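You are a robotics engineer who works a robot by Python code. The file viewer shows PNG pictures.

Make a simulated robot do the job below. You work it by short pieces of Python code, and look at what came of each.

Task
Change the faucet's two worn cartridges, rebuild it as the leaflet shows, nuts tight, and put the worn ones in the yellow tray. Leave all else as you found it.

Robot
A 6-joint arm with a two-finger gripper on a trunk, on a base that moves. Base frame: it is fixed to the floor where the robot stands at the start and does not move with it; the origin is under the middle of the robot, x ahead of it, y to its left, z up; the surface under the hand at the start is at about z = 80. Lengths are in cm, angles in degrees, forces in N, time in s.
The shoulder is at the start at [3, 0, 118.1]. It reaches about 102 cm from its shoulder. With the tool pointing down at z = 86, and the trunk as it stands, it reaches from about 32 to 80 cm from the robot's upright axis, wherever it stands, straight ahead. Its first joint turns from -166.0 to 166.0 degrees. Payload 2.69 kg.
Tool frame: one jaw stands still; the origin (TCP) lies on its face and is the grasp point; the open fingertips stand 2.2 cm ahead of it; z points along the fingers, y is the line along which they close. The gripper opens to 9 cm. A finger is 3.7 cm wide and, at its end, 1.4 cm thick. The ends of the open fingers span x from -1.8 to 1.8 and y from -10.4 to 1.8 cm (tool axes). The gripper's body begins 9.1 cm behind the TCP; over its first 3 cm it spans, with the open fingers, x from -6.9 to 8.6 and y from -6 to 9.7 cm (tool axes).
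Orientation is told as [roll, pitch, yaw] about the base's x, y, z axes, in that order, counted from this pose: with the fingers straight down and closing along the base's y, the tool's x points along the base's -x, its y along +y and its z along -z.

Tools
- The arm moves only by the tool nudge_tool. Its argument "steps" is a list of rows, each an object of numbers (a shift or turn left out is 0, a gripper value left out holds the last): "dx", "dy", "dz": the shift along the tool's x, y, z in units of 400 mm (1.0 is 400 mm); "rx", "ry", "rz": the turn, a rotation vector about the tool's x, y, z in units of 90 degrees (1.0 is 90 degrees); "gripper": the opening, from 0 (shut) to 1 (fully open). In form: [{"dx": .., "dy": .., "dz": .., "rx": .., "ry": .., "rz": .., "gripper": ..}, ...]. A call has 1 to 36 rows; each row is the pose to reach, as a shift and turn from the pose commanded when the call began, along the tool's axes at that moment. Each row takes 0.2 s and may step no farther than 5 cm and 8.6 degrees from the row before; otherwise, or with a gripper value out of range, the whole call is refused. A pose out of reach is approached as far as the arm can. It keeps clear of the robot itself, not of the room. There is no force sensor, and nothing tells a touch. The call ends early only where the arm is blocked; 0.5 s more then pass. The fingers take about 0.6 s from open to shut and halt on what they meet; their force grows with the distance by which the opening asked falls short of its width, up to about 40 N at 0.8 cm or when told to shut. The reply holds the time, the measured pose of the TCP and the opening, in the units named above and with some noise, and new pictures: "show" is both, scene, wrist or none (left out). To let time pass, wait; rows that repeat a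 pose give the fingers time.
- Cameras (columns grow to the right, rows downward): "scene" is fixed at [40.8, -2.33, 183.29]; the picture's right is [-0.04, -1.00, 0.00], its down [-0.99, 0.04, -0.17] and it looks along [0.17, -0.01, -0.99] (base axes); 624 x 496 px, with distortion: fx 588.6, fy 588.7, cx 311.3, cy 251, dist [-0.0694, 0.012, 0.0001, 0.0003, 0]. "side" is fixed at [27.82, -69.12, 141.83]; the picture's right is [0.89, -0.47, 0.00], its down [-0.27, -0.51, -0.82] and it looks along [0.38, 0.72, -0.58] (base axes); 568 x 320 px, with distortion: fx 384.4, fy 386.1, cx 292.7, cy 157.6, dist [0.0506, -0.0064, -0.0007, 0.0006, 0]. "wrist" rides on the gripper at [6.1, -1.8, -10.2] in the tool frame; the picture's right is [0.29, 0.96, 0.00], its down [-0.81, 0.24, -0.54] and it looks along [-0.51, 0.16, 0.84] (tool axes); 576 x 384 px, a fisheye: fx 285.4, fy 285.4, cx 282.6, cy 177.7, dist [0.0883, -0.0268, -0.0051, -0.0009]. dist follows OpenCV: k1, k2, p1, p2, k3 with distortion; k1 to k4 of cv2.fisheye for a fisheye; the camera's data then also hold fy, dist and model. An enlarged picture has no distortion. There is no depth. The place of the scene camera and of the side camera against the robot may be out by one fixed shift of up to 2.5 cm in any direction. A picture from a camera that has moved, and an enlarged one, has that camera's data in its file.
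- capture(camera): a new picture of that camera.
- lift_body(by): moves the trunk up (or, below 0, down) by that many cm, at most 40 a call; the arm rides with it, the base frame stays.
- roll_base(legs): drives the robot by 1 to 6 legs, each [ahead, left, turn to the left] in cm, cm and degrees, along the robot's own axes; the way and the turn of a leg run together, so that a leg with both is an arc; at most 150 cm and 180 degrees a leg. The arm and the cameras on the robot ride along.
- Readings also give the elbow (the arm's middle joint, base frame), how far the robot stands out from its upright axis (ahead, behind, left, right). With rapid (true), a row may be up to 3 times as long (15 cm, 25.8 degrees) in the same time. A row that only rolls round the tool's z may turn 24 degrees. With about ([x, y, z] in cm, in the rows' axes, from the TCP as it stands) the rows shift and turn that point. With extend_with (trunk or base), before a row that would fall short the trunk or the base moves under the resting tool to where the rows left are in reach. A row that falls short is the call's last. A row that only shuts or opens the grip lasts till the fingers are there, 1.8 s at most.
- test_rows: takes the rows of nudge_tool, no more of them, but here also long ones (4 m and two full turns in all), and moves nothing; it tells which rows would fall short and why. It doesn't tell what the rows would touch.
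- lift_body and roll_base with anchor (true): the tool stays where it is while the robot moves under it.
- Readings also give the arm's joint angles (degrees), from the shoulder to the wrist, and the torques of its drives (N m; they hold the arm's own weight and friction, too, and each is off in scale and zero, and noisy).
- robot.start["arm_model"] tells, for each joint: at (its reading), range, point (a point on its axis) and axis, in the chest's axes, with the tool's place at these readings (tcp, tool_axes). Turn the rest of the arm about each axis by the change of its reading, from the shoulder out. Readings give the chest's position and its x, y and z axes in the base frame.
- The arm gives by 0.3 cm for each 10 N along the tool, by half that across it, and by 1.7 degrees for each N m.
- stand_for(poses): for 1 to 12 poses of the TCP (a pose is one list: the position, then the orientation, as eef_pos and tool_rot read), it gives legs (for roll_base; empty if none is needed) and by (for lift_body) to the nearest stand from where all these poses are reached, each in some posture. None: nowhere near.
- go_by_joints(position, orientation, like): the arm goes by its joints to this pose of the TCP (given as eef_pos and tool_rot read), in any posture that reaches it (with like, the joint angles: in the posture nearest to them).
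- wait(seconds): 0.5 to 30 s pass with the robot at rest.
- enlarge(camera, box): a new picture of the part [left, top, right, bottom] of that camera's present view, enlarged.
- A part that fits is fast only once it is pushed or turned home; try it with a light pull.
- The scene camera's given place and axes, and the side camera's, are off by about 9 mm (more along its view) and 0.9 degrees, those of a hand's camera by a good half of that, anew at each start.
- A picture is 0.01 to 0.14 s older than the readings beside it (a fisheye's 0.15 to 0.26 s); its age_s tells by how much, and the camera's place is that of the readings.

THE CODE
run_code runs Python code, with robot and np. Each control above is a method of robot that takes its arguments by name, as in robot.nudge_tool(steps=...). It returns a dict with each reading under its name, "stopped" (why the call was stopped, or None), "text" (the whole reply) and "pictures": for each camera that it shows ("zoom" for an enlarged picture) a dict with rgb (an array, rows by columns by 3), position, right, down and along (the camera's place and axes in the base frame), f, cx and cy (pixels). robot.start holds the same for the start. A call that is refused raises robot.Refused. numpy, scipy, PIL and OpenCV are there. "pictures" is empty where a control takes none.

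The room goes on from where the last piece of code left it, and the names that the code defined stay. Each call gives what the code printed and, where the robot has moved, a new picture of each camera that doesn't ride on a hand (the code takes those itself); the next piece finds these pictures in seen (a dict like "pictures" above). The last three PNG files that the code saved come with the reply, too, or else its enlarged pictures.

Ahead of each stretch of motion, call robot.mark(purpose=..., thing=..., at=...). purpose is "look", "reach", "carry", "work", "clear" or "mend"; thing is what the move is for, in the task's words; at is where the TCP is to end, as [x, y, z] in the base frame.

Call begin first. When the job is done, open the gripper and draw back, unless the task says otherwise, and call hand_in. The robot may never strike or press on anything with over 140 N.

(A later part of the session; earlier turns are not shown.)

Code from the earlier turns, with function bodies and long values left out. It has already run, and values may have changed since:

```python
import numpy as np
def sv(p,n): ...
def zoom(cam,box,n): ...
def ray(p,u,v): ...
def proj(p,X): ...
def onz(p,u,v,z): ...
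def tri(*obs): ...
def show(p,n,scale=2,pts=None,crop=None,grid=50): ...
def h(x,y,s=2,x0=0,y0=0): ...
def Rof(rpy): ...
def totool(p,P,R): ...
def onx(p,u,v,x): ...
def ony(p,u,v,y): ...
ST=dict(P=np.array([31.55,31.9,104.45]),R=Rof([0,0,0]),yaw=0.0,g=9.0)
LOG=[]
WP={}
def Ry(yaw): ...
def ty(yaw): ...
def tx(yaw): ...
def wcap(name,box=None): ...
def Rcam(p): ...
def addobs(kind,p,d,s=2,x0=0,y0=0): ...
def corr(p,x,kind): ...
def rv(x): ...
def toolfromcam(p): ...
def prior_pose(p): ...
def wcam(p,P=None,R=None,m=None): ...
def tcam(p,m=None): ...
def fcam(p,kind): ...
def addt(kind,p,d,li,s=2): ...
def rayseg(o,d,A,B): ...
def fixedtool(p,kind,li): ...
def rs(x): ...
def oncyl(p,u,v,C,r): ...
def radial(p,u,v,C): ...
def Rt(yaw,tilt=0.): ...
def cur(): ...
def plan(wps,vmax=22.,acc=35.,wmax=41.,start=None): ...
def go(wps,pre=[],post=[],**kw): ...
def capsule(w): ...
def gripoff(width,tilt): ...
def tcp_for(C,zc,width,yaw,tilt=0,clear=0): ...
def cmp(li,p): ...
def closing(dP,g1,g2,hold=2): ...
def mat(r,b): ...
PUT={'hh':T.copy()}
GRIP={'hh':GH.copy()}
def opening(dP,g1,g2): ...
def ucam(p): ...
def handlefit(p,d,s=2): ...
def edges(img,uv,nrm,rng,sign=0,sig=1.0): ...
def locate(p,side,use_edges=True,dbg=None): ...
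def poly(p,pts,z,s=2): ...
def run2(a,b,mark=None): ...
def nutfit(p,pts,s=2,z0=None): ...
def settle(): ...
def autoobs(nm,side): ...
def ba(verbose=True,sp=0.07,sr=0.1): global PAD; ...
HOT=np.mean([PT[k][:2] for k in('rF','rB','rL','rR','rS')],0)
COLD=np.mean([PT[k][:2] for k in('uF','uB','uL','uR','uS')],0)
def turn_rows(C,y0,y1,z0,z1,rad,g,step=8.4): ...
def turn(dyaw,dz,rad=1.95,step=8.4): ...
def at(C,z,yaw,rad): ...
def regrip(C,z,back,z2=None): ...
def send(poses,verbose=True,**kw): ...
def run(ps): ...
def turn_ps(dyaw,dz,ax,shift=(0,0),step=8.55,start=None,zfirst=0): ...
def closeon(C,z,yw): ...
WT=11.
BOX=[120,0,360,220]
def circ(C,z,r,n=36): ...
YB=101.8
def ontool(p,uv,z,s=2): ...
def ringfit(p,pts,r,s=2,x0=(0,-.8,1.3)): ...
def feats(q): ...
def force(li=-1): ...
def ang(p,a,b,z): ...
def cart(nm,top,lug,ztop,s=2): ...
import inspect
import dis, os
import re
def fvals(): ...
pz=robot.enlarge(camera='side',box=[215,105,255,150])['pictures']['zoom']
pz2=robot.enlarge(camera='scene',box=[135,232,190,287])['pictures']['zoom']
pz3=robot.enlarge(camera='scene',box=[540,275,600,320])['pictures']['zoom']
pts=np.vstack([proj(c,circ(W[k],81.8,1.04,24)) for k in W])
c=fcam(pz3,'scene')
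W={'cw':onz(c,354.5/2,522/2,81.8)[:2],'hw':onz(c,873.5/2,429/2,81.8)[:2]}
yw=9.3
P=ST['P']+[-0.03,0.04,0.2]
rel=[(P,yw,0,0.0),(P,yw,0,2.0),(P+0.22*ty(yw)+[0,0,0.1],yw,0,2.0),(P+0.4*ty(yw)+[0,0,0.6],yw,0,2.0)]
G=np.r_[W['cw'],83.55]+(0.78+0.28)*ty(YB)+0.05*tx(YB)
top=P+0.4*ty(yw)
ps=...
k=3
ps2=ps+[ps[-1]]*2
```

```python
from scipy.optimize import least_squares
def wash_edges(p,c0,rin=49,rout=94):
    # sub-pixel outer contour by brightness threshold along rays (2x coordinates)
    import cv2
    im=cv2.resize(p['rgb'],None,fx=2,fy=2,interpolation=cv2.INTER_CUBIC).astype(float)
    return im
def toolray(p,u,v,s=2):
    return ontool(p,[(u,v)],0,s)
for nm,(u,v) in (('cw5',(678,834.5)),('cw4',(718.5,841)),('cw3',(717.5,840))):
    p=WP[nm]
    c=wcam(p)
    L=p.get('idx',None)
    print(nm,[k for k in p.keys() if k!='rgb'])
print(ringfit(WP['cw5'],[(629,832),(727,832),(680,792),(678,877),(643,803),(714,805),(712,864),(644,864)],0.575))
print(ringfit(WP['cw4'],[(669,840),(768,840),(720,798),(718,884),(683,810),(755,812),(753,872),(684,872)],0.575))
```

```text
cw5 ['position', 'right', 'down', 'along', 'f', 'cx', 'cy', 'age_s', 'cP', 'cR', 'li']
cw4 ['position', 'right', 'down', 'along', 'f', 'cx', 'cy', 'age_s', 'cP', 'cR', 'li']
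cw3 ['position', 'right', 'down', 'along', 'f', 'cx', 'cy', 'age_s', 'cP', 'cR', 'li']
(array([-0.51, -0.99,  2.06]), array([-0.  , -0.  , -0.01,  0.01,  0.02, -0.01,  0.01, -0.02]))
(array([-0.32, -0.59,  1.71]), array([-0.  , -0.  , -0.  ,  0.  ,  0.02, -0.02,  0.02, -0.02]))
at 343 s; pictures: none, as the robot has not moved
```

```python
def offs(p,uv,below,s=2):
    c=wcam(p); P=np.array(p['cP']); L=LOG[p['li']]
    out=[]
    for (u,v) in uv:
        X=onz(c,u/s,v/s,P[2]-below)
        d=X-P
        out.append([d@tx(L['yaw']),d@ty(L['yaw'])])
    return np.array(out)
def cfit(q):
    A=np.c_[2*q,np.ones(len(q))]; b=(q**2).sum(1)
    s=np.linalg.lstsq(A,b,rcond=None)[0]
    return s[:2],np.sqrt(s[2]+s[:2]@s[:2])
a5=[(629,832),(727,832),(680,792),(678,877),(643,803),(714,805),(712,864),(644,864)]
a4=[(669,840),(768,840),(720,798),(718,884),(683,810),(755,812),(753,872),(684,872)]
for b in (1.5,1.6,1.75): print(b,cfit(offs(WP['cw5'],a5,b)))
print(cfit(offs(WP['cw4'],a4,1.27)))
print(WP['cw5']['cP'],WP['cw4']['cP'],LOG[69]['r']['eef_pos'] if 'eef_pos' in LOG[69]['r'] else LOG[69]['r'].keys(), LOG[91]['r'].get('eef_pos'))
# bars: same static corners in both pictures -> shift of the tool
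b5=[(772,226),(917,279),(657,679),(521,1050),(621,1058)]
b4=[(803,223),(946,275),(680,680),(541,1052),(639,1060)]
for b in (1.9,2.0,2.1,2.2):
    print(b,(offs(WP['cw5'],b5,b)-offs(WP['cw4'],b4,1.78)).round(2).tolist())
```

```text
1.5 (array([-0.08, -1.12]), np.float64(0.546107199956352))
1.6 (array([-0.14, -1.09]), np.float64(0.5511101947071536))
1.75 (array([-0.22, -1.06]), np.float64(0.558614686833364))
(array([ 0.16, -0.74]), np.float64(0.5503619803727006))
[ 49.63 -43.76  83.55] [ 49.78 -43.56  83.2 ] [49.85, -43.81, 83.11] [49.75, -43.83, 83.55]
1.9 [[-0.2, -0.2], [-0.21, -0.17], [-0.2, -0.18], [-0.22, -0.2], [-0.21, -0.17]]
2.0 [[-0.2, -0.18], [-0.21, -0.14], [-0.24, -0.16], [-0.3, -0.19], [-0.3, -0.15]]
2.1 [[-0.2, -0.16], [-0.21, -0.11], [-0.28, -0.15], [-0.39, -0.18], [-0.39, -0.13]]
2.2 [[-0.21, -0.14], [-0.21, -0.08], [-0.32, -0.13], [-0.48, -0.17], [-0.47, -0.1]]
at 343 s; pictures: none, as the robot has not moved
```

```python
h5=[(761,428),(880,424),(823,361),(818,491),(779,380),(864,380),(862,470),(777,472)]
print(np.linalg.norm(W['cw']-W['hw']))
for b in (1.5,1.6,1.7,1.8,1.9):
    c1,r1=cfit(offs(WP['cw5'],a5,b)); c2,r2=cfit(offs(WP['cw5'],h5,b))
    print(b,c1,round(r1,3),c2,round(r2,3),np.linalg.norm(c1-c2))
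locate(WP['cw2'],'cold'); locate(WP['cw3'],'cold')
a3=[(669,840),(767,838),(718,796),(717,883),(683,809),(753,810),(752,870),(683,871)]
for b in (1.2,1.3,1.4,1.5,1.6): print(b,cfit(offs(WP['cw3'],a3,b)))
```

```text
4.4621041571785245
1.5 [-0.08 -1.12] 0.546 [ 4.38 -0.85] 0.558 4.470202148635584
1.6 [-0.14 -1.09] 0.551 [ 4.36 -0.83] 0.563 4.511154543854768
1.7 [-0.2  -1.07] 0.556 [ 4.35 -0.8 ] 0.568 4.55210693907396
1.8 [-0.25 -1.05] 0.561 [ 4.33 -0.78] 0.573 4.593059334293152
1.9 [-0.31 -1.02] 0.566 [ 4.32 -0.75] 0.578 4.634011729512341
locate[67] n=85 med=0.13 true-cmd [-0.03 -0.09 -0.14] [-0.14  0.25  0.23] axis in tool [-0.02 -0.82] z 87.52
locate[68] n=88 med=0.10 true-cmd [ 0.02 -0.11 -0.18] [-0.13  0.3   0.21] axis in tool [ 0.03 -0.8 ] z 92.48
1.2 (array([ 0.07, -0.89]), np.float64(0.5359607376149892))
1.3 (array([ 0.01, -0.87]), np.float64(0.5410747154058568))
1.4 (array([-0.04, -0.84]), np.float64(0.5461886931967291))
1.5 (array([-0.1 , -0.81]), np.float64(0.551302670987599))
1.6 (array([-0.15, -0.78]), np.float64(0.5564166487784682))
at 343 s; pictures: none, as the robot has not moved
```

```python
def offs(p,uv,below,s=2):
    P=np.array(p['cP']); c=wcam(p,P,np.array(p['cR'])); L=LOG[p['li']]
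    out=[]
    for (u,v) in uv:
        X=onz(c,u/s,v/s,P[2]-below)
        d=X-P
        out.append([d@tx(L['yaw']),d@ty(L['yaw'])])
    return np.array(out)
for b in (1.5,1.6,1.7,1.8,1.9):
    c1,r1=cfit(offs(WP['cw5'],a5,b)); c2,r2=cfit(offs(WP['cw5'],h5,b))
    print(b,c1,round(r1,3),c2,round(r2,3),np.linalg.norm(c1-c2))
for b in (1.2,1.3,1.4): print(b,cfit(offs(WP['cw3'],a3,b)),cfit(offs(WP['cw4'],a4,b)))
for b in (2.0,2.1,2.2):
  for b0 in (1.7,):
    print(b,(offs(WP['cw5'],b5,b)-offs(WP['cw4'],b4,b0)).round(2).tolist())
```

```text
1.5 [-0.21 -1.11] 0.547 [ 4.26 -0.85] 0.558 4.479846355744987
1.6 [-0.27 -1.08] 0.552 [ 4.25 -0.83] 0.563 4.520858753881354
1.7 [-0.32 -1.06] 0.557 [ 4.23 -0.8 ] 0.568 4.561871152017734
1.8 [-0.38 -1.04] 0.562 [ 4.22 -0.78] 0.573 4.602883550154099
1.9 [-0.43 -1.02] 0.567 [ 4.2  -0.75] 0.579 4.643895948290477
1.2 (array([-0.03, -0.73]), np.float64(0.5461159630339233)) (array([-0.04, -0.72]), np.float64(0.5489079677801805))
1.3 (array([-0.08, -0.7 ]), np.float64(0.5512567723912257)) (array([-0.1 , -0.69]), np.float64(0.5540750594018667))
1.4 (array([-0.14, -0.68]), np.float64(0.5563975817485272)) (array([-0.16, -0.66]), np.float64(0.5592421510235537))
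2.0 [[-0.1, -0.2], [-0.11, -0.16], [-0.16, -0.18], [-0.26, -0.21], [-0.26, -0.17]]
2.1 [[-0.11, -0.18], [-0.11, -0.13], [-0.2, -0.17], [-0.35, -0.2], [-0.34, -0.14]]
2.2 [[-0.11, -0.16], [-0.12, -0.1], [-0.24, -0.15], [-0.44, -0.19], [-0.43, -0.12]]
at 343 s; pictures: none, as the robot has not moved
```

```python
dP=-0.18*tx(YB)-0.34*ty(YB)+np.array([0,0,-0.3])
run(closing(dP,2.3,1.5))
print(force())
GRIP['cw_b']=ST['P'].copy()
wcap('cw6',BOX)
wd=LOG[-1]['r']
print({k:v for k,v in wd.items() if 'open' in k or 'grip' in k})
show(WP['cw6'],'a.png',2)
```

```text
[92] t 344.5 rows 5 stopped None | cmd [ 49.93 -43.51  83.25] 101.8 11.0 | err [-0.03  0.15 -0.09] [0.08 0.12 0.2 ] w 1.97
   q [39.6, 65.1, 0.0, 73.1, -11.4, 49.2, -133.5] tau [1.39, -35.46, -1.02, -7.64, -0.37, 0.09, -0.05] chest [0.44, -0.28, 118.68]
Traceback (most recent call last):
  File "code97", line 3, in <module>
    print(force())
          ~~~~~^^
  File "code74", line 11, in force
    d2=t[1]-f[[0,1,3]]@c2;d4=t[3]-f[[1,3]]@c4;d6=t[5]+.1
            ~~~~~~~~~~^~~
ValueError: matmul: Input operand 1 has a mismatch in its core dimension 0, with gufunc signature (n?,k),(k,m?)->(n?,m?) (size 2 is different from 3)
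at 345 s; pictures: scene, side
```

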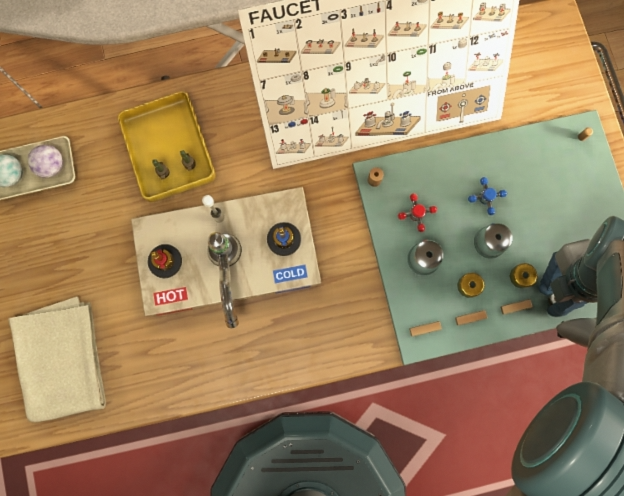

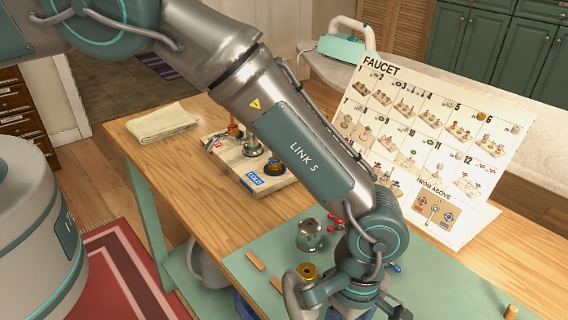

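```python
import types,builtins
def gl(code):
    s=set()
    for ins in dis.get_instructions(code):
        if ins.opname=='LOAD_GLOBAL': s.add(ins.argval)
    for k_ in code.co_consts:
        if isinstance(k_,types.CodeType): s|=gl(k_)
    return s
used={}
for n_,f_ in list(globals().items()):
    if isinstance(f_,types.FunctionType) and f_.__globals__ is globals():
        for g_ in gl(f_.__code__):
            if g_ in globals() and not isinstance(globals()[g_],(types.FunctionType,types.ModuleType)): used.setdefault(g_,[]).append(n_)
print(used)
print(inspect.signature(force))
print([ (i.opname,i.argval) for i in dis.get_instructions(force) if i.opname not in ('CACHE','PUSH_NULL','RESUME')][:90])
```

```text
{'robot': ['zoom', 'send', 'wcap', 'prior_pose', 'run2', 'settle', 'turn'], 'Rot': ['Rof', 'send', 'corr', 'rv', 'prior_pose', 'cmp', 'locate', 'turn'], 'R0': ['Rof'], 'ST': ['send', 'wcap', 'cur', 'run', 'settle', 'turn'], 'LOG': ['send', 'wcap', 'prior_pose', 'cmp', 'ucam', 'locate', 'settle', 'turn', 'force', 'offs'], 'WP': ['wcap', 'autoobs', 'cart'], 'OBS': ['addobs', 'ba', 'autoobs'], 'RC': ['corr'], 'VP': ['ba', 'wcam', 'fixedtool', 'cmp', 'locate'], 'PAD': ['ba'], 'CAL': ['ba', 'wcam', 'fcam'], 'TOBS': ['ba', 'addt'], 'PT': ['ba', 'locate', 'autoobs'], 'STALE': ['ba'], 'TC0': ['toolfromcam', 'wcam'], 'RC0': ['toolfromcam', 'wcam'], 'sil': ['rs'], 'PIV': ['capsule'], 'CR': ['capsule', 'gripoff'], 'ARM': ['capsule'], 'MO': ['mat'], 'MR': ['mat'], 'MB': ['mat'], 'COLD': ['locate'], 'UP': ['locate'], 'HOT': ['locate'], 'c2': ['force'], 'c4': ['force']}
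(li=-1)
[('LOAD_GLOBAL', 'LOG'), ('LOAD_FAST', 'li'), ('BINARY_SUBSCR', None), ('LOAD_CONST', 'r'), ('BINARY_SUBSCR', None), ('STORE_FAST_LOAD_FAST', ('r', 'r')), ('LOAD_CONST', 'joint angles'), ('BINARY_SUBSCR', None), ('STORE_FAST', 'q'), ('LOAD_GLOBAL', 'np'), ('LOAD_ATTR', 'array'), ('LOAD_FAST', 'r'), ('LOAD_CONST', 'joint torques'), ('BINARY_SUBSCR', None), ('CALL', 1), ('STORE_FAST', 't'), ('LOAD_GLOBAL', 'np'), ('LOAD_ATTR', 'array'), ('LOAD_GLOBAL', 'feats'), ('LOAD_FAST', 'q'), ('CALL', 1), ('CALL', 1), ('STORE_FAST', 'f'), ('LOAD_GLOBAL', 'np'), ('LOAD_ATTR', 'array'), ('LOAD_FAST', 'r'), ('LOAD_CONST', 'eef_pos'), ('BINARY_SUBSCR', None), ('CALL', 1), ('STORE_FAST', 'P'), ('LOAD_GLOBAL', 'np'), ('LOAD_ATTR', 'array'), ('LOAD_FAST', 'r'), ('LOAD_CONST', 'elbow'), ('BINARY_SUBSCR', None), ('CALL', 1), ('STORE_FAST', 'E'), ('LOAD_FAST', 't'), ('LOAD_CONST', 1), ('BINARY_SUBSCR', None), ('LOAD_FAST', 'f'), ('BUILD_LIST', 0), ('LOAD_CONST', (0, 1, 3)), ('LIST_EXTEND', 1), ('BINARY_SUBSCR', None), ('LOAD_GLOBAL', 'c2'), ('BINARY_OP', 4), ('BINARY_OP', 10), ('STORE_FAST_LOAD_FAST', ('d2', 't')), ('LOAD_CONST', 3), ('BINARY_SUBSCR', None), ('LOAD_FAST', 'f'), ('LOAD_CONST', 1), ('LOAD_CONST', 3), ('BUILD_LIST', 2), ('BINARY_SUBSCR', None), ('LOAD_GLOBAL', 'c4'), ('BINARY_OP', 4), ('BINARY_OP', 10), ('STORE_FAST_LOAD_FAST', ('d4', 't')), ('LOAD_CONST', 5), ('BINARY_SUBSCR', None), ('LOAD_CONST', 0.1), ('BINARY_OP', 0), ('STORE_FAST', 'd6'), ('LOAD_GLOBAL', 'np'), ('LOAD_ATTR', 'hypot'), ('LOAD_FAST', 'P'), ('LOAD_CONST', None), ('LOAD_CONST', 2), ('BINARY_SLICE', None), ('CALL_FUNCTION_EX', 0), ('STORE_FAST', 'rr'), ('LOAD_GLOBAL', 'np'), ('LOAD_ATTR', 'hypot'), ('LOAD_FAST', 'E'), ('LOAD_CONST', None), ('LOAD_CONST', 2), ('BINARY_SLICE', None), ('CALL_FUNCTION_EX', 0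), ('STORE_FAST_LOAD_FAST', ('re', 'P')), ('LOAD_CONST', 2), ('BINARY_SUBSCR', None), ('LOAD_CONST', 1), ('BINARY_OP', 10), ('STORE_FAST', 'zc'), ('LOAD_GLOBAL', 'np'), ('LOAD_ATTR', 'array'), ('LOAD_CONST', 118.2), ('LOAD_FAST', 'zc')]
at 345 s; pictures: none, as the robot has not moved
```

```python
known={84:(2.5,1.2),85:(0.3,7.5),88:(0.2,-0.4),89:(-0.1,0.7),90:(-1.4,6.5),91:(0.8,0.3)}
def fv(li=-1): return np.array([float(x) for x in re.findall(r'-?\d+\.\d+',force(li))])
# d2 that reproduces each known reading
rowsA=[];rowsb=[]
for li,kv in known.items():
    f_=np.array(feats(LOG[li]['r']['joint angles']))[[0,1,3]]
    best=None
    for tgt in np.arange(-40,-20,0.02):
        c2=f_*tgt/(f_@f_)
        e=np.sum((fv(li)[:2]-kv)**2)
        if best is None or e<best[0]: best=(e,tgt)
    rowsA.append(f_);rowsb.append(best[1]); print(li,f_,best)
# add the free-air log entries with low weight
free=[i for i in range(len(LOG)) if LOG[i]['g']>=2.0 or LOG[i]['P'][2]>90.3]
FA=np.array([np.array(feats(LOG[i]['r']['joint angles']))[[0,1,3]] for i in free]);Fb=np.array([LOG[i]['r']['joint torques'][1] for i in free])
c2=np.linalg.lstsq(np.vstack([np.array(rowsA),0.02*FA]),np.r_[rowsb,0.02*Fb],rcond=None)[0]
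print(c2)
for li in list(known)+[86,87,92]: print(li,force(li))
GRIP['cw_b']=ST['P'].copy()
wcap('cw6',BOX)
show(WP['cw6'],'a.png',2)
```

```text
84 [0.79 0.58 1.  ] (np.float64(0.0), np.float64(-31.439999999998662))
85 [0.79 0.58 1.  ] (np.float64(0.0), np.float64(-31.55999999999868))
88 [0.75 0.59 1.  ] (np.float64(0.0), np.float64(-30.519999999998518))
89 [0.77 0.58 1.  ] (np.float64(0.0), np.float64(-30.939999999998584))
90 [0.78 0.57 1.  ] (np.float64(0.0), np.float64(-31.119999999998612))
91 [0.9  0.67 1.  ] (np.float64(0.0), np.float64(-35.239999999999256))
[-26.35  -9.07  -5.37]
84 F out 2.5 up 1.3 left 1.9 N, twist 0.00 Nm
85 F out 0.3 up 7.5 left 3.9 N, twist -0.07 Nm
88 F out 0.2 up -0.4 left 0.5 N, twist -0.05 Nm
89 F out -0.1 up 0.7 left 1.7 N, twist -0.05 Nm
90 F out -1.4 up 6.6 left 4.0 N, twist 0.04 Nm
91 F out 0.8 up 0.3 left 0.1 N, twist 0.02 Nm
86 F out -0.1 up -0.4 left -0.3 N, twist 0.06 Nm
87 F out -0.1 up 0.3 left -0.3 N, twist -0.04 Nm
92 F out 0.8 up -0.6 left 0.9 N, twist -0.05 Nm
at 345 s; pictures: a.png
```

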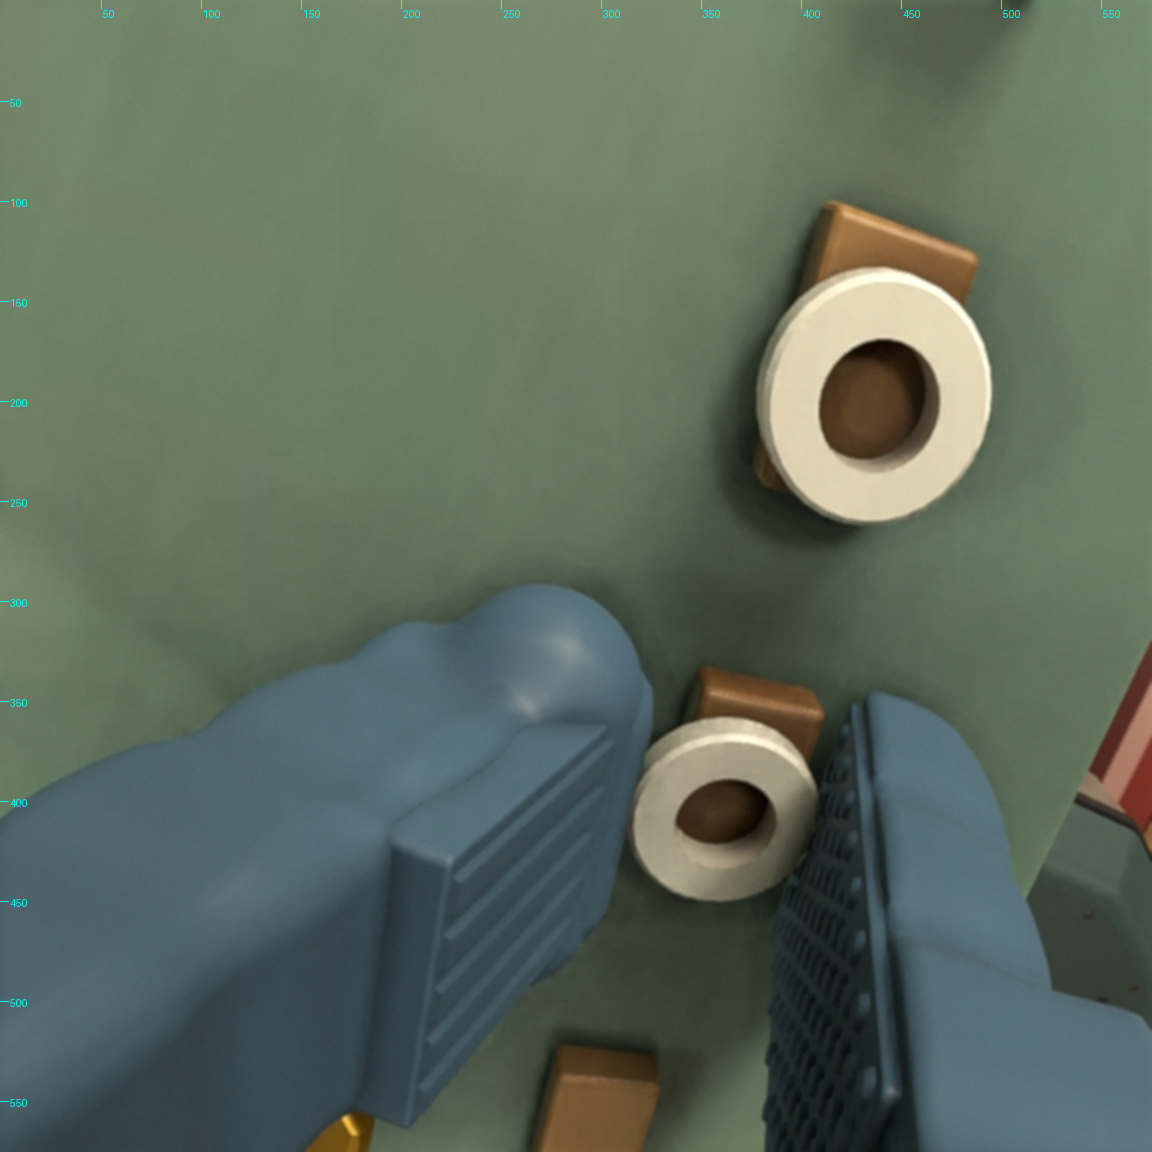

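```python
a6=[(676,823),(776,822),(729,779),(726,867),(691,792),(763,793),(761,855),(690,854)]
wc,_=cfit(offs(WP['cw6'],a6,1.27)); print(wc,_)
H=np.r_[COLD,92.35]-wc[0]*tx(9.1)-wc[1]*ty(9.1)+[0.05,-0.12,0]
robot.mark(purpose='carry',thing='washer',at=[float(H[0]),float(H[1]),87.7])
P=ST['P'].copy()
go([dict(p=np.r_[P[:2],90.5],yaw=YB,tilt=WT,g=1.5,r=3.0),dict(p=np.r_[H[:2],94.5],yaw=9.1,tilt=WT,g=1.5,r=1.8),dict(p=H,yaw=9.1,tilt=WT,g=1.5,v=7)],post=[(H,9.1,WT,1.5)]*3)
wcap('cw7',BOX)
locate(WP['cw7'],'cold')
show(WP['cw7'],'a.png',2)
pz=robot.enlarge(camera='side',box=[255,122,295,167])['pictures']['zoom']; show(pz,'b.png',3,crop=[150,0,420,300])
```

```text
[ 0.15 -0.67] 0.5535275278839151
[93] t 349.4 rows 21 stopped None | cmd [61.95  2.88 92.35] 9.1 11.0 | err [ 0.14 -0.14 -0.18] [ 0.23 -0.17  0.1 ] w 1.97
   q [1.7, 48.3, 0.0, 93.1, 16.7, 41.6, -23.8] tau [1.34, -30.61, -0.99, -7.64, 0.32, -0.07, -0.02] chest [0.43, -0.08, 118.59]
locate[93] n=87 med=0.11 true-cmd [ 0.03 -0.01 -0.16] [ 0.18 -0.09  0.13] axis in tool [ 0.22 -0.54] z 92.19
at 349 s; pictures: scene, side, a.png, b.png
```

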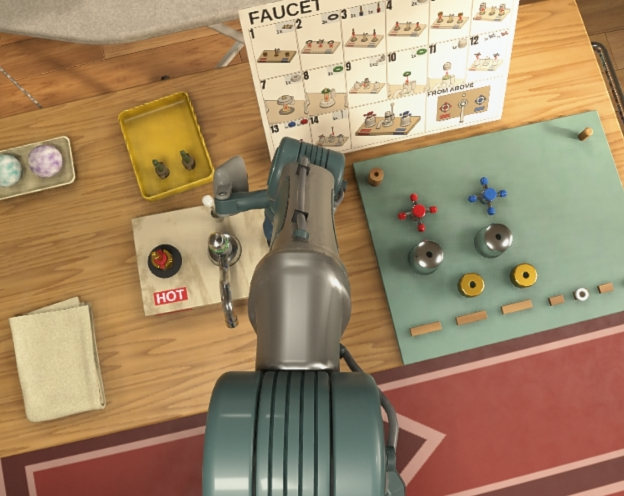

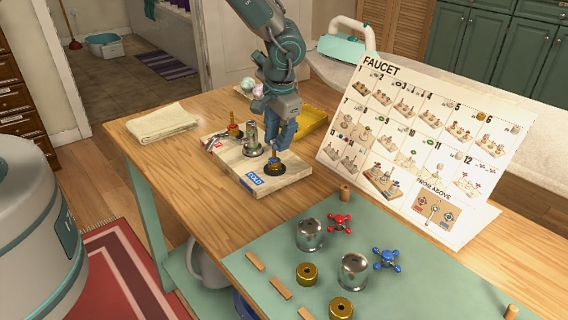

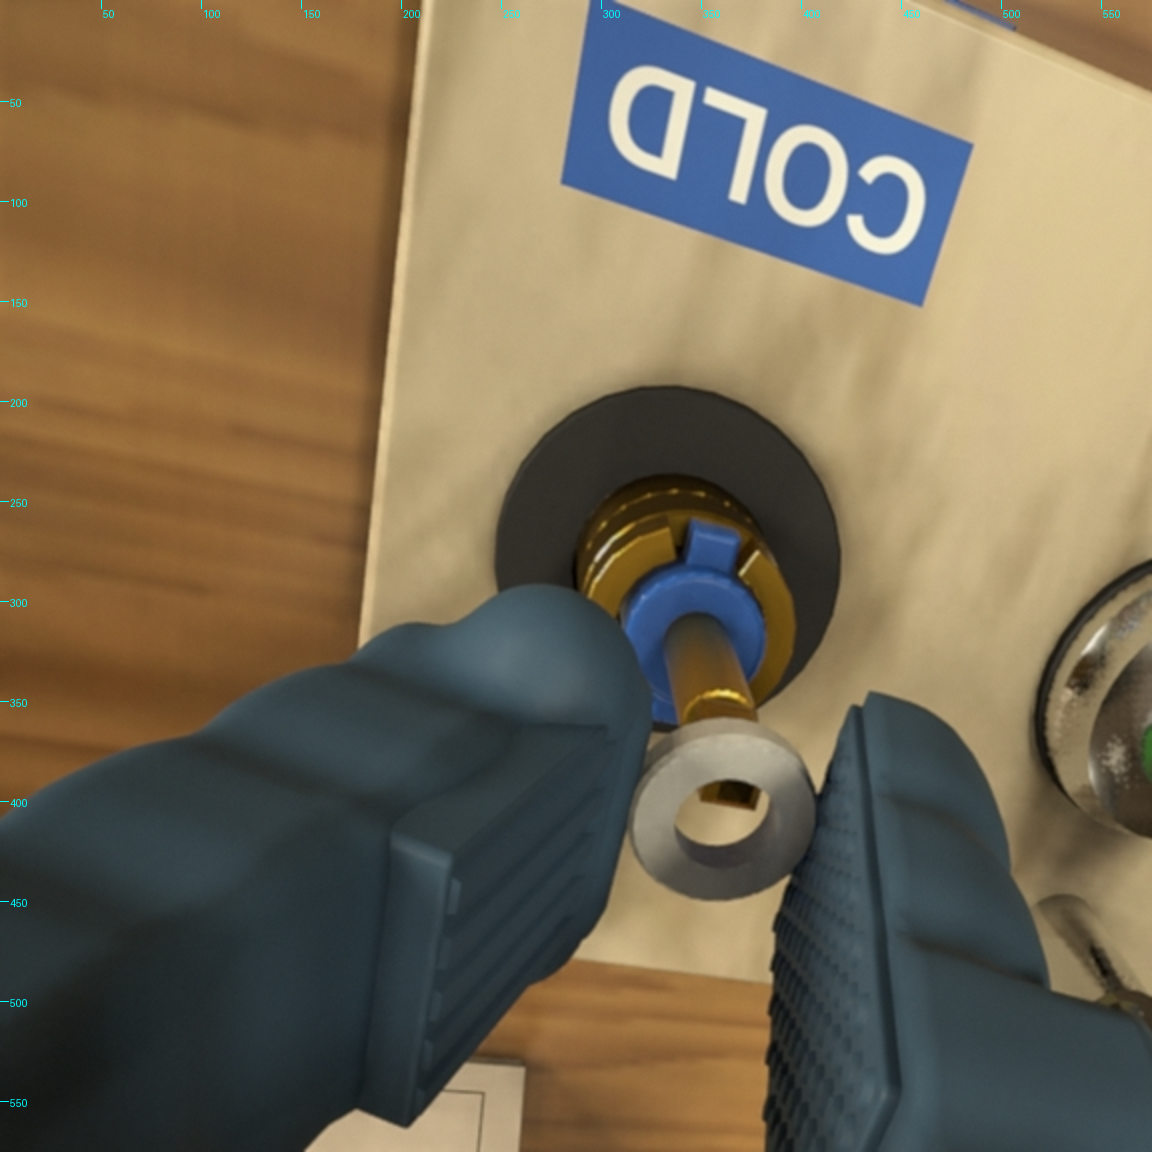

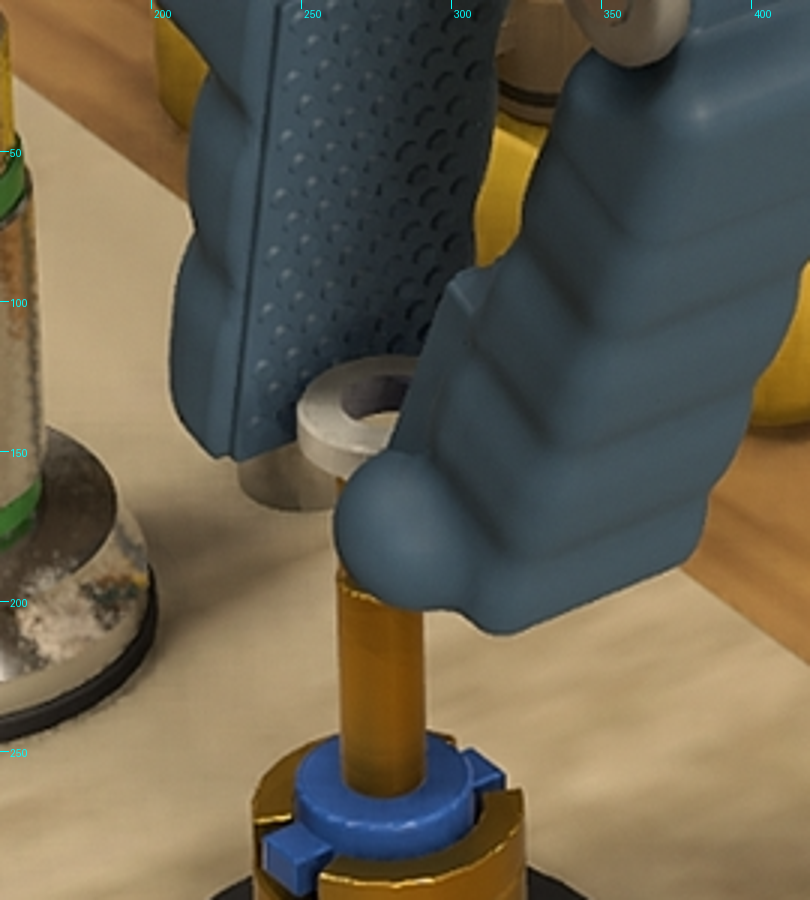

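```python
a7=[(674,823),(774,822),(727,779),(724,866),(689,792),(761,793),(759,854),(688,853)]
wc,_=cfit(offs(WP['cw7'],a7,1.27)); print('washer',wc,_)
e=offs(WP['cw7'],[(701,799),(756,810)],92.19-89.92); print(e,e.mean(0)+[0.35,0],np.linalg.norm(e[0]-e[1]))
# body top circle
e=offs(WP['cw7'],[(622,625),(640,583),(690,565),(740,583),(765,635),(752,678)],92.19-85.76); print(cfit(e))
# reference: old stem in cw3
e=offs(WP['cw3'],[(722,809)],92.48-89.92); print(e+[0.35,-0.35])
```

```text
washer [ 0.15 -0.7 ] 0.5491633773656361
[[-0.11 -0.78]
 [-0.13 -0.1 ]] [ 0.23 -0.44] 0.6808867277448966
(array([ 0.3 , -0.55]), np.float64(1.0681245990243728))
[[ 0.01 -0.78]]
at 349 s; pictures: none, as the robot has not moved
```

```python
A=ST['P']+0.09*tx(9.1)+0.24*ty(9.1)
run([(np.r_[A[:2],92.25],9.1,WT,1.5)]+[(np.r_[A[:2],92.0],9.1,WT,1.5)]*3)
wcap('cw8',BOX)
locate(WP['cw8'],'cold')
show(WP['cw8'],'a.png',4,crop=[290,300,440,470])
```

```text
[94] t 350.3 rows 4 stopped None | cmd [61.82  3.1  92.  ] 9.1 11.0 | err [ 0.1  -0.01 -0.04] [ 0.23 -0.17  0.1 ] w 1.97
   q [1.5, 48.5, 0.0, 93.4, 16.9, 41.2, -23.8] tau [1.31, -31.01, -1.3, -7.3, 0.27, -0.08, -0.04] chest [0.43, -0.08, 118.59]
locate[94] n=87 med=0.11 true-cmd [ 0.04 -0.09 -0.11] [ 0.21 -0.08  0.11] axis in tool [ 0.12 -0.69] z 91.89
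at 350 s; pictures: scene, side, a.png
```

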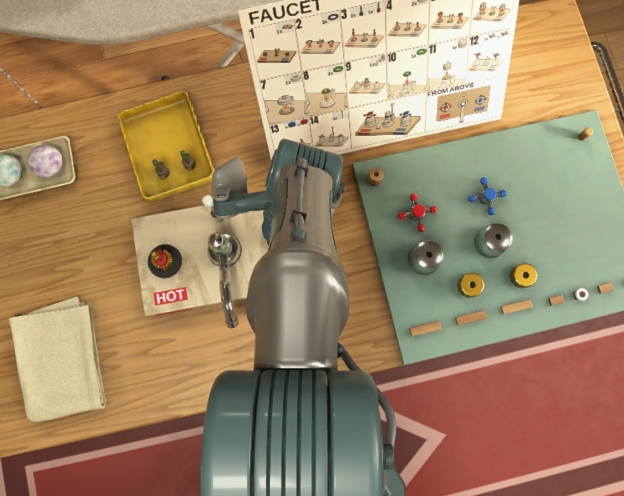

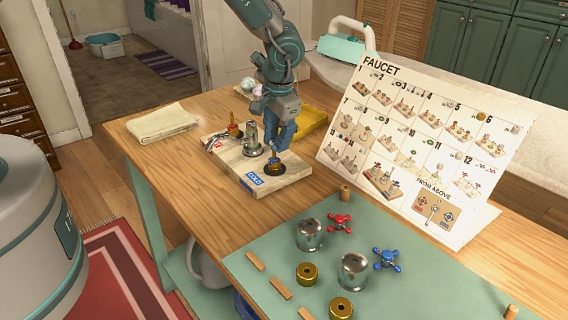

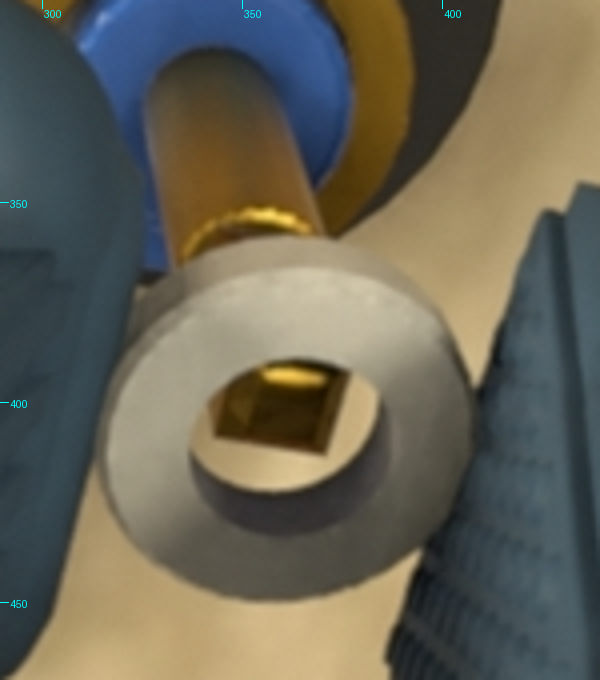

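```python
def cr(pts,x0,y0,s): return [(2*(x0+u/s),2*(y0+v/s)) for u,v in pts]
e=offs(WP['cw8'],cr([(214,436),(327,456)],290,300,4),91.89-89.92); sc=e.mean(0)+[0.35,0]; print(e,sc)
d=(sc-wc); print(d)
A=ST['P']+d[0]*0.7*tx(9.1)+d[1]*0.6*ty(9.1)
print(A)
run([(np.r_[A[:2],z],9.1,WT,1.5) for z in (91.9,91.7,91.4,91.0,90.7,90.7)])
print(force())
wcap('cw9',BOX)
locate(WP['cw9'],'cold')
show(WP['cw9'],'a.png',4,crop=[290,300,440,500])
```

```text
[[-0.23 -0.95]
 [-0.23 -0.27]] [ 0.12 -0.61]
[-0.04  0.08]
[61.84  3.16 92.  ]
[95] t 351.6 rows 6 stopped None | cmd [61.84  3.16 90.7 ] 9.1 11.0 | err [-0.08 -0.04 -0.09] [ 0.21 -0.07  0.1 ] w 1.97
   q [1.4, 49.7, 0.0, 93.4, 17.3, 40.1, -24.3] tau [0.44, -31.29, -1.06, -6.94, 0.42, -0.07, -0.02] chest [0.44, -0.08, 118.59]
F out 0.3 up -0.3 left -0.6 N, twist -0.02 Nm
locate[95] n=87 med=0.12 true-cmd [-0.02 -0.11  0.15] [ 0.24 -0.01  0.1 ] axis in tool [ 0.08 -0.73] z 90.85
at 352 s; pictures: scene, side, a.png
```

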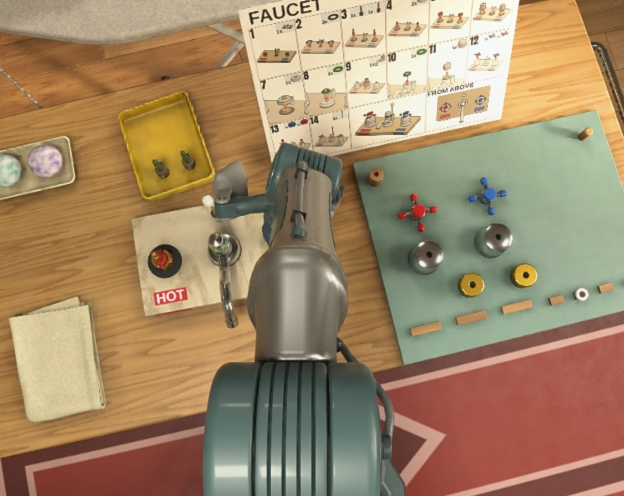

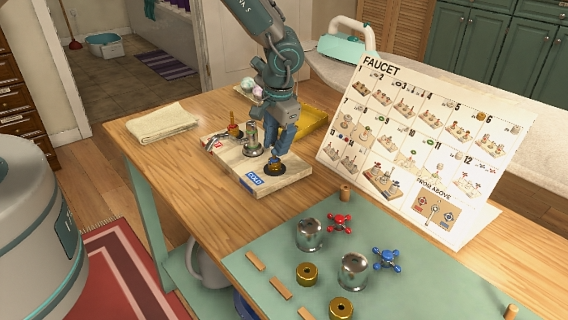

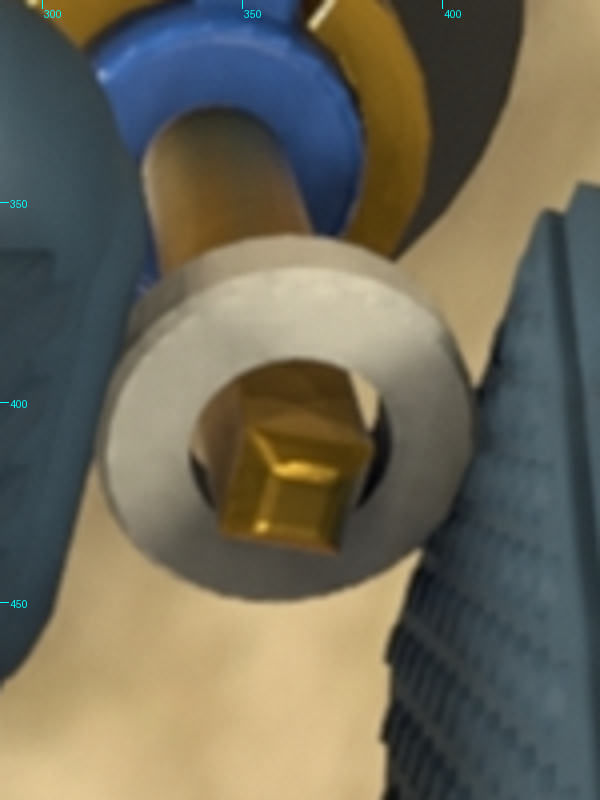

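```python
A=ST['P']-0.04*tx(9.1)
run([(np.r_[A[:2],z],9.1,WT,1.5) for z in (90.35,90.0,89.5,88.8,88.2,87.85,87.72,87.72,87.72)])
print(force())
wcap('cw10',BOX)
locate(WP['cw10'],'cold')
show(WP['cw10'],'a.png',2)
pz=robot.enlarge(camera='side',box=[255,135,295,180])['pictures']['zoom']; show(pz,'b.png',3,crop=[150,0,420,300])
```

```text
[96] t 353.5 rows 9 stopped None | cmd [61.88  3.16 87.72] 9.1 11.0 | err [ 0.03 -0.07 -0.21] [ 0.23 -0.17  0.1 ] w 1.97
   q [1.4, 53.2, 0.0, 92.3, 18.2, 37.8, -25.4] tau [0.9, -31.81, -0.86, -6.83, 0.29, -0.04, 0.02] chest [0.44, -0.07, 118.59]
F out 0.3 up -0.4 left 0.2 N, twist 0.02 Nm
locate[96] n=78 med=0.15 true-cmd [ 0.14 -0.11 -0.2 ] [ 0.21 -0.13  0.07] axis in tool [ 0.28 -0.71] z 87.52
at 354 s; pictures: scene, side, a.png, b.png
```

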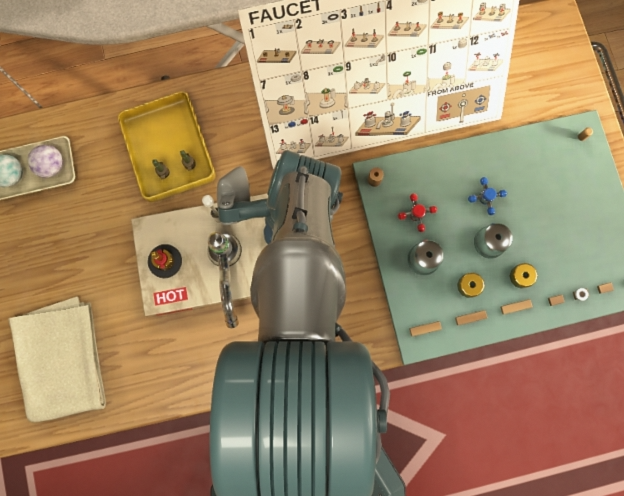

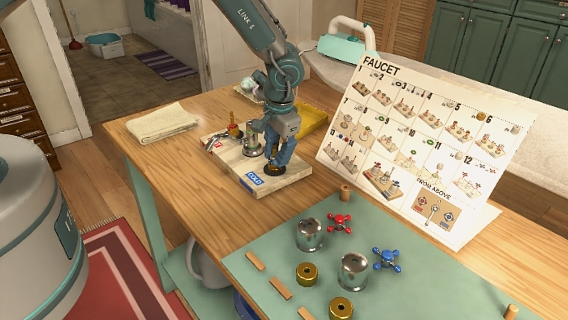

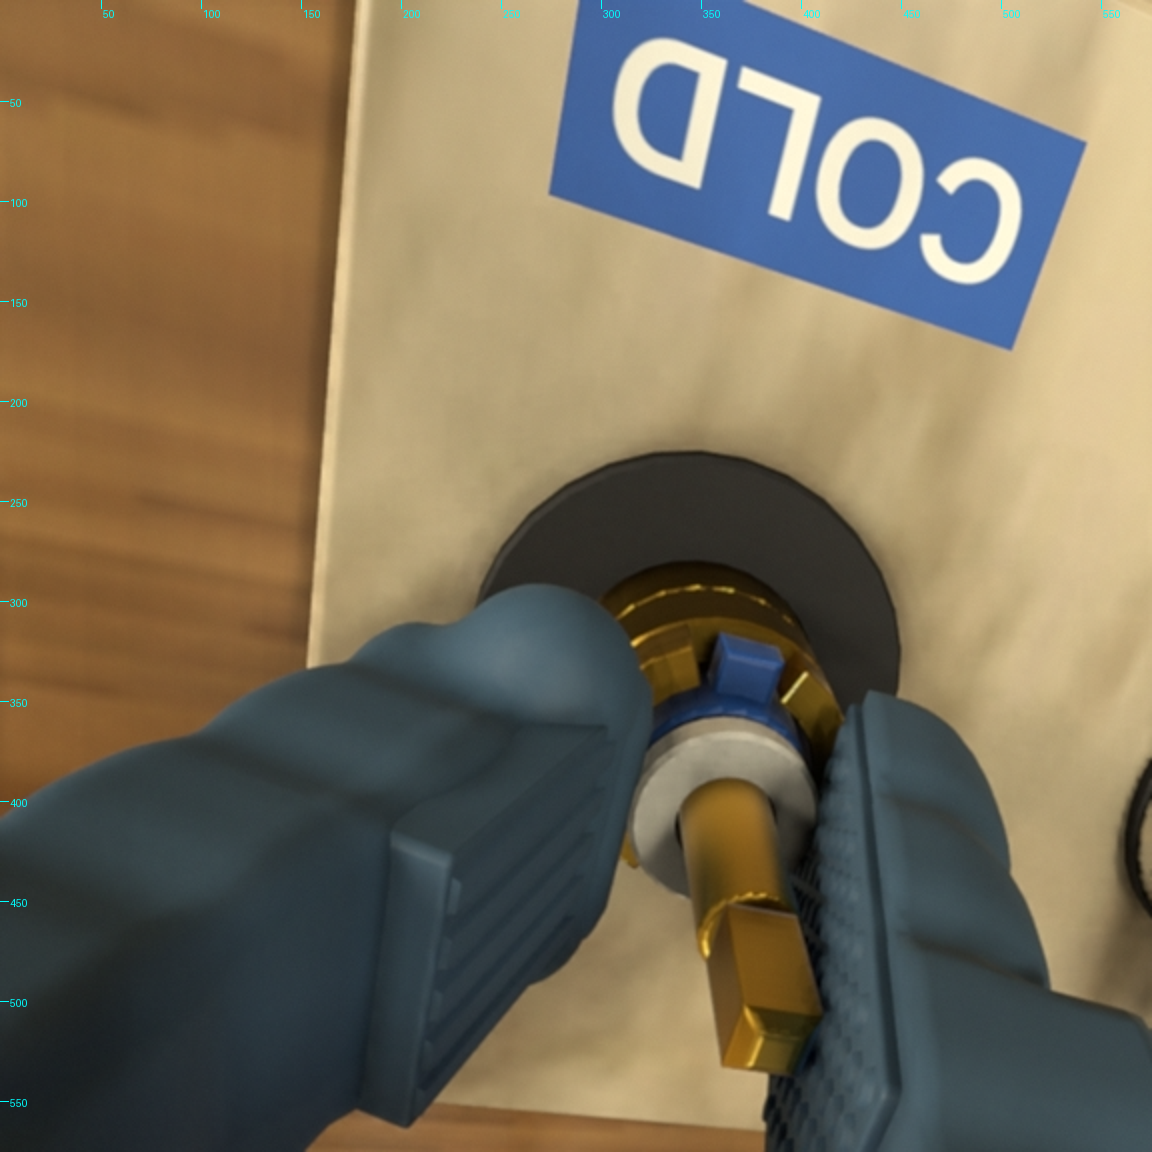

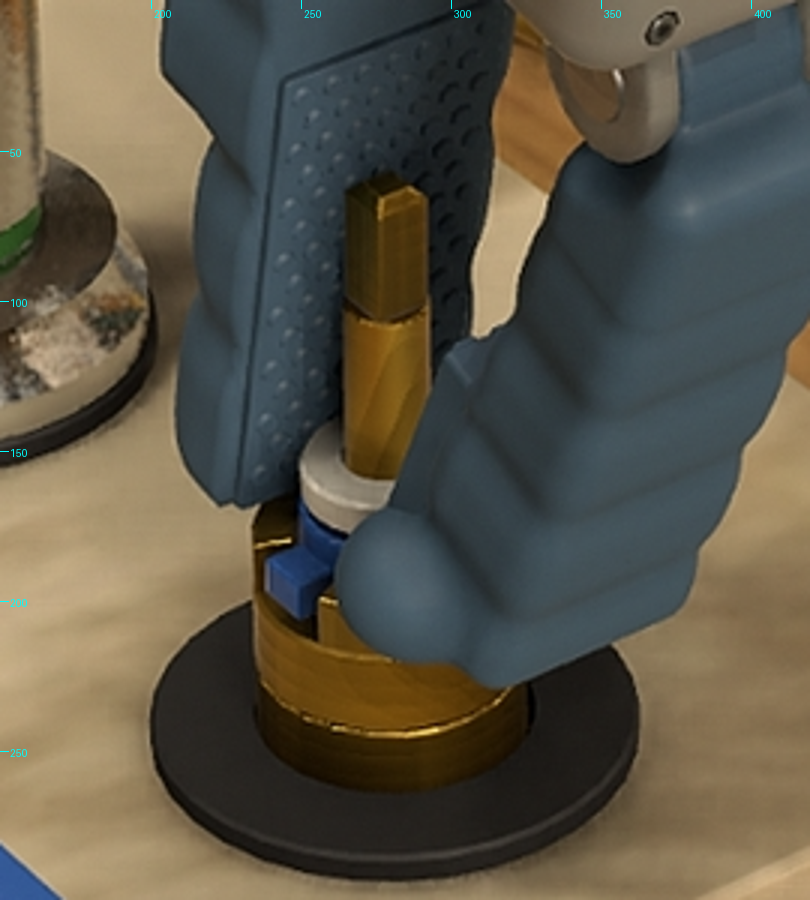

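```python
yw=9.1
T=ST['P'].copy()
robot.mark(purpose='clear',thing='washer',at=[float(T[0]),float(T[1]+0.3),93.5])
rel=[(T,yw,WT,2.4),(T+0.15*ty(yw)+[0,0,0.15],yw,WT,2.4),(T+0.28*ty(yw)+[0,0,0.7],yw,WT,2.4)]
G=np.r_[W['hw'],83.55]+1.04*ty(YB)-0.05*tx(YB)
top=T+0.28*ty(yw); top[2]=95.0
ps=plan([dict(p=top,yaw=yw,tilt=WT,g=2.4,r=2.2),dict(p=np.r_[G[:2],90.0],yaw=YB,tilt=WT,g=2.8,r=3.0),dict(p=np.r_[G[:2],85.5],yaw=YB,tilt=WT,g=2.8,r=0.3),dict(p=G,yaw=YB,tilt=WT,g=2.8,v=6)],start=rel[-1])
for q in ps[:5]: print(np.round(q[0],2),round(q[1],1),round(q[2],1),round(q[3],2))
k=3
ps2=ps+[ps[-1]]*2
run2(rel+ps2[:k],ps2[k:],dict(purpose='reach',thing='washer',at=[float(x) for x in np.round(G,2)]))
print(force())
wcap('hw5',BOX)
show(WP['hw5'],'a.png',2)
pz=robot.enlarge(camera='scene',box=[255,207,315,267])['pictures']['zoom']; show(pz,'b.png',2)
```

```text
[61.84  3.44 89.1 ] 9.1 11.0 2.4
[61.84  3.44 91.14] 9.1 11.0 2.4
[61.72  2.91 94.39] 10.0 11.0 2.4
[60.8  -1.18 94.55] 17.4 11.0 2.8
[59.86 -5.39 94.14] 25.0 11.0 2.8
[97] t 359.4 rows 24 stopped None | cmd [ 50.3  -48.06  83.55] 101.8 11.0 | err [-0.13  0.01 -0.04] [0.08 0.12 0.  ] w 2.75
   q [42.4, 69.1, 0.0, 63.3, -11.0, 54.4, -137.4] tau [1.06, -36.57, -0.72, -7.89, -0.35, 0.04, 0.08] chest [0.35, -0.28, 118.6]
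F out 0.8 up 0.4 left 0.4 N, twist 0.08 Nm
at 359 s; pictures: scene, side, a.png, b.png
```

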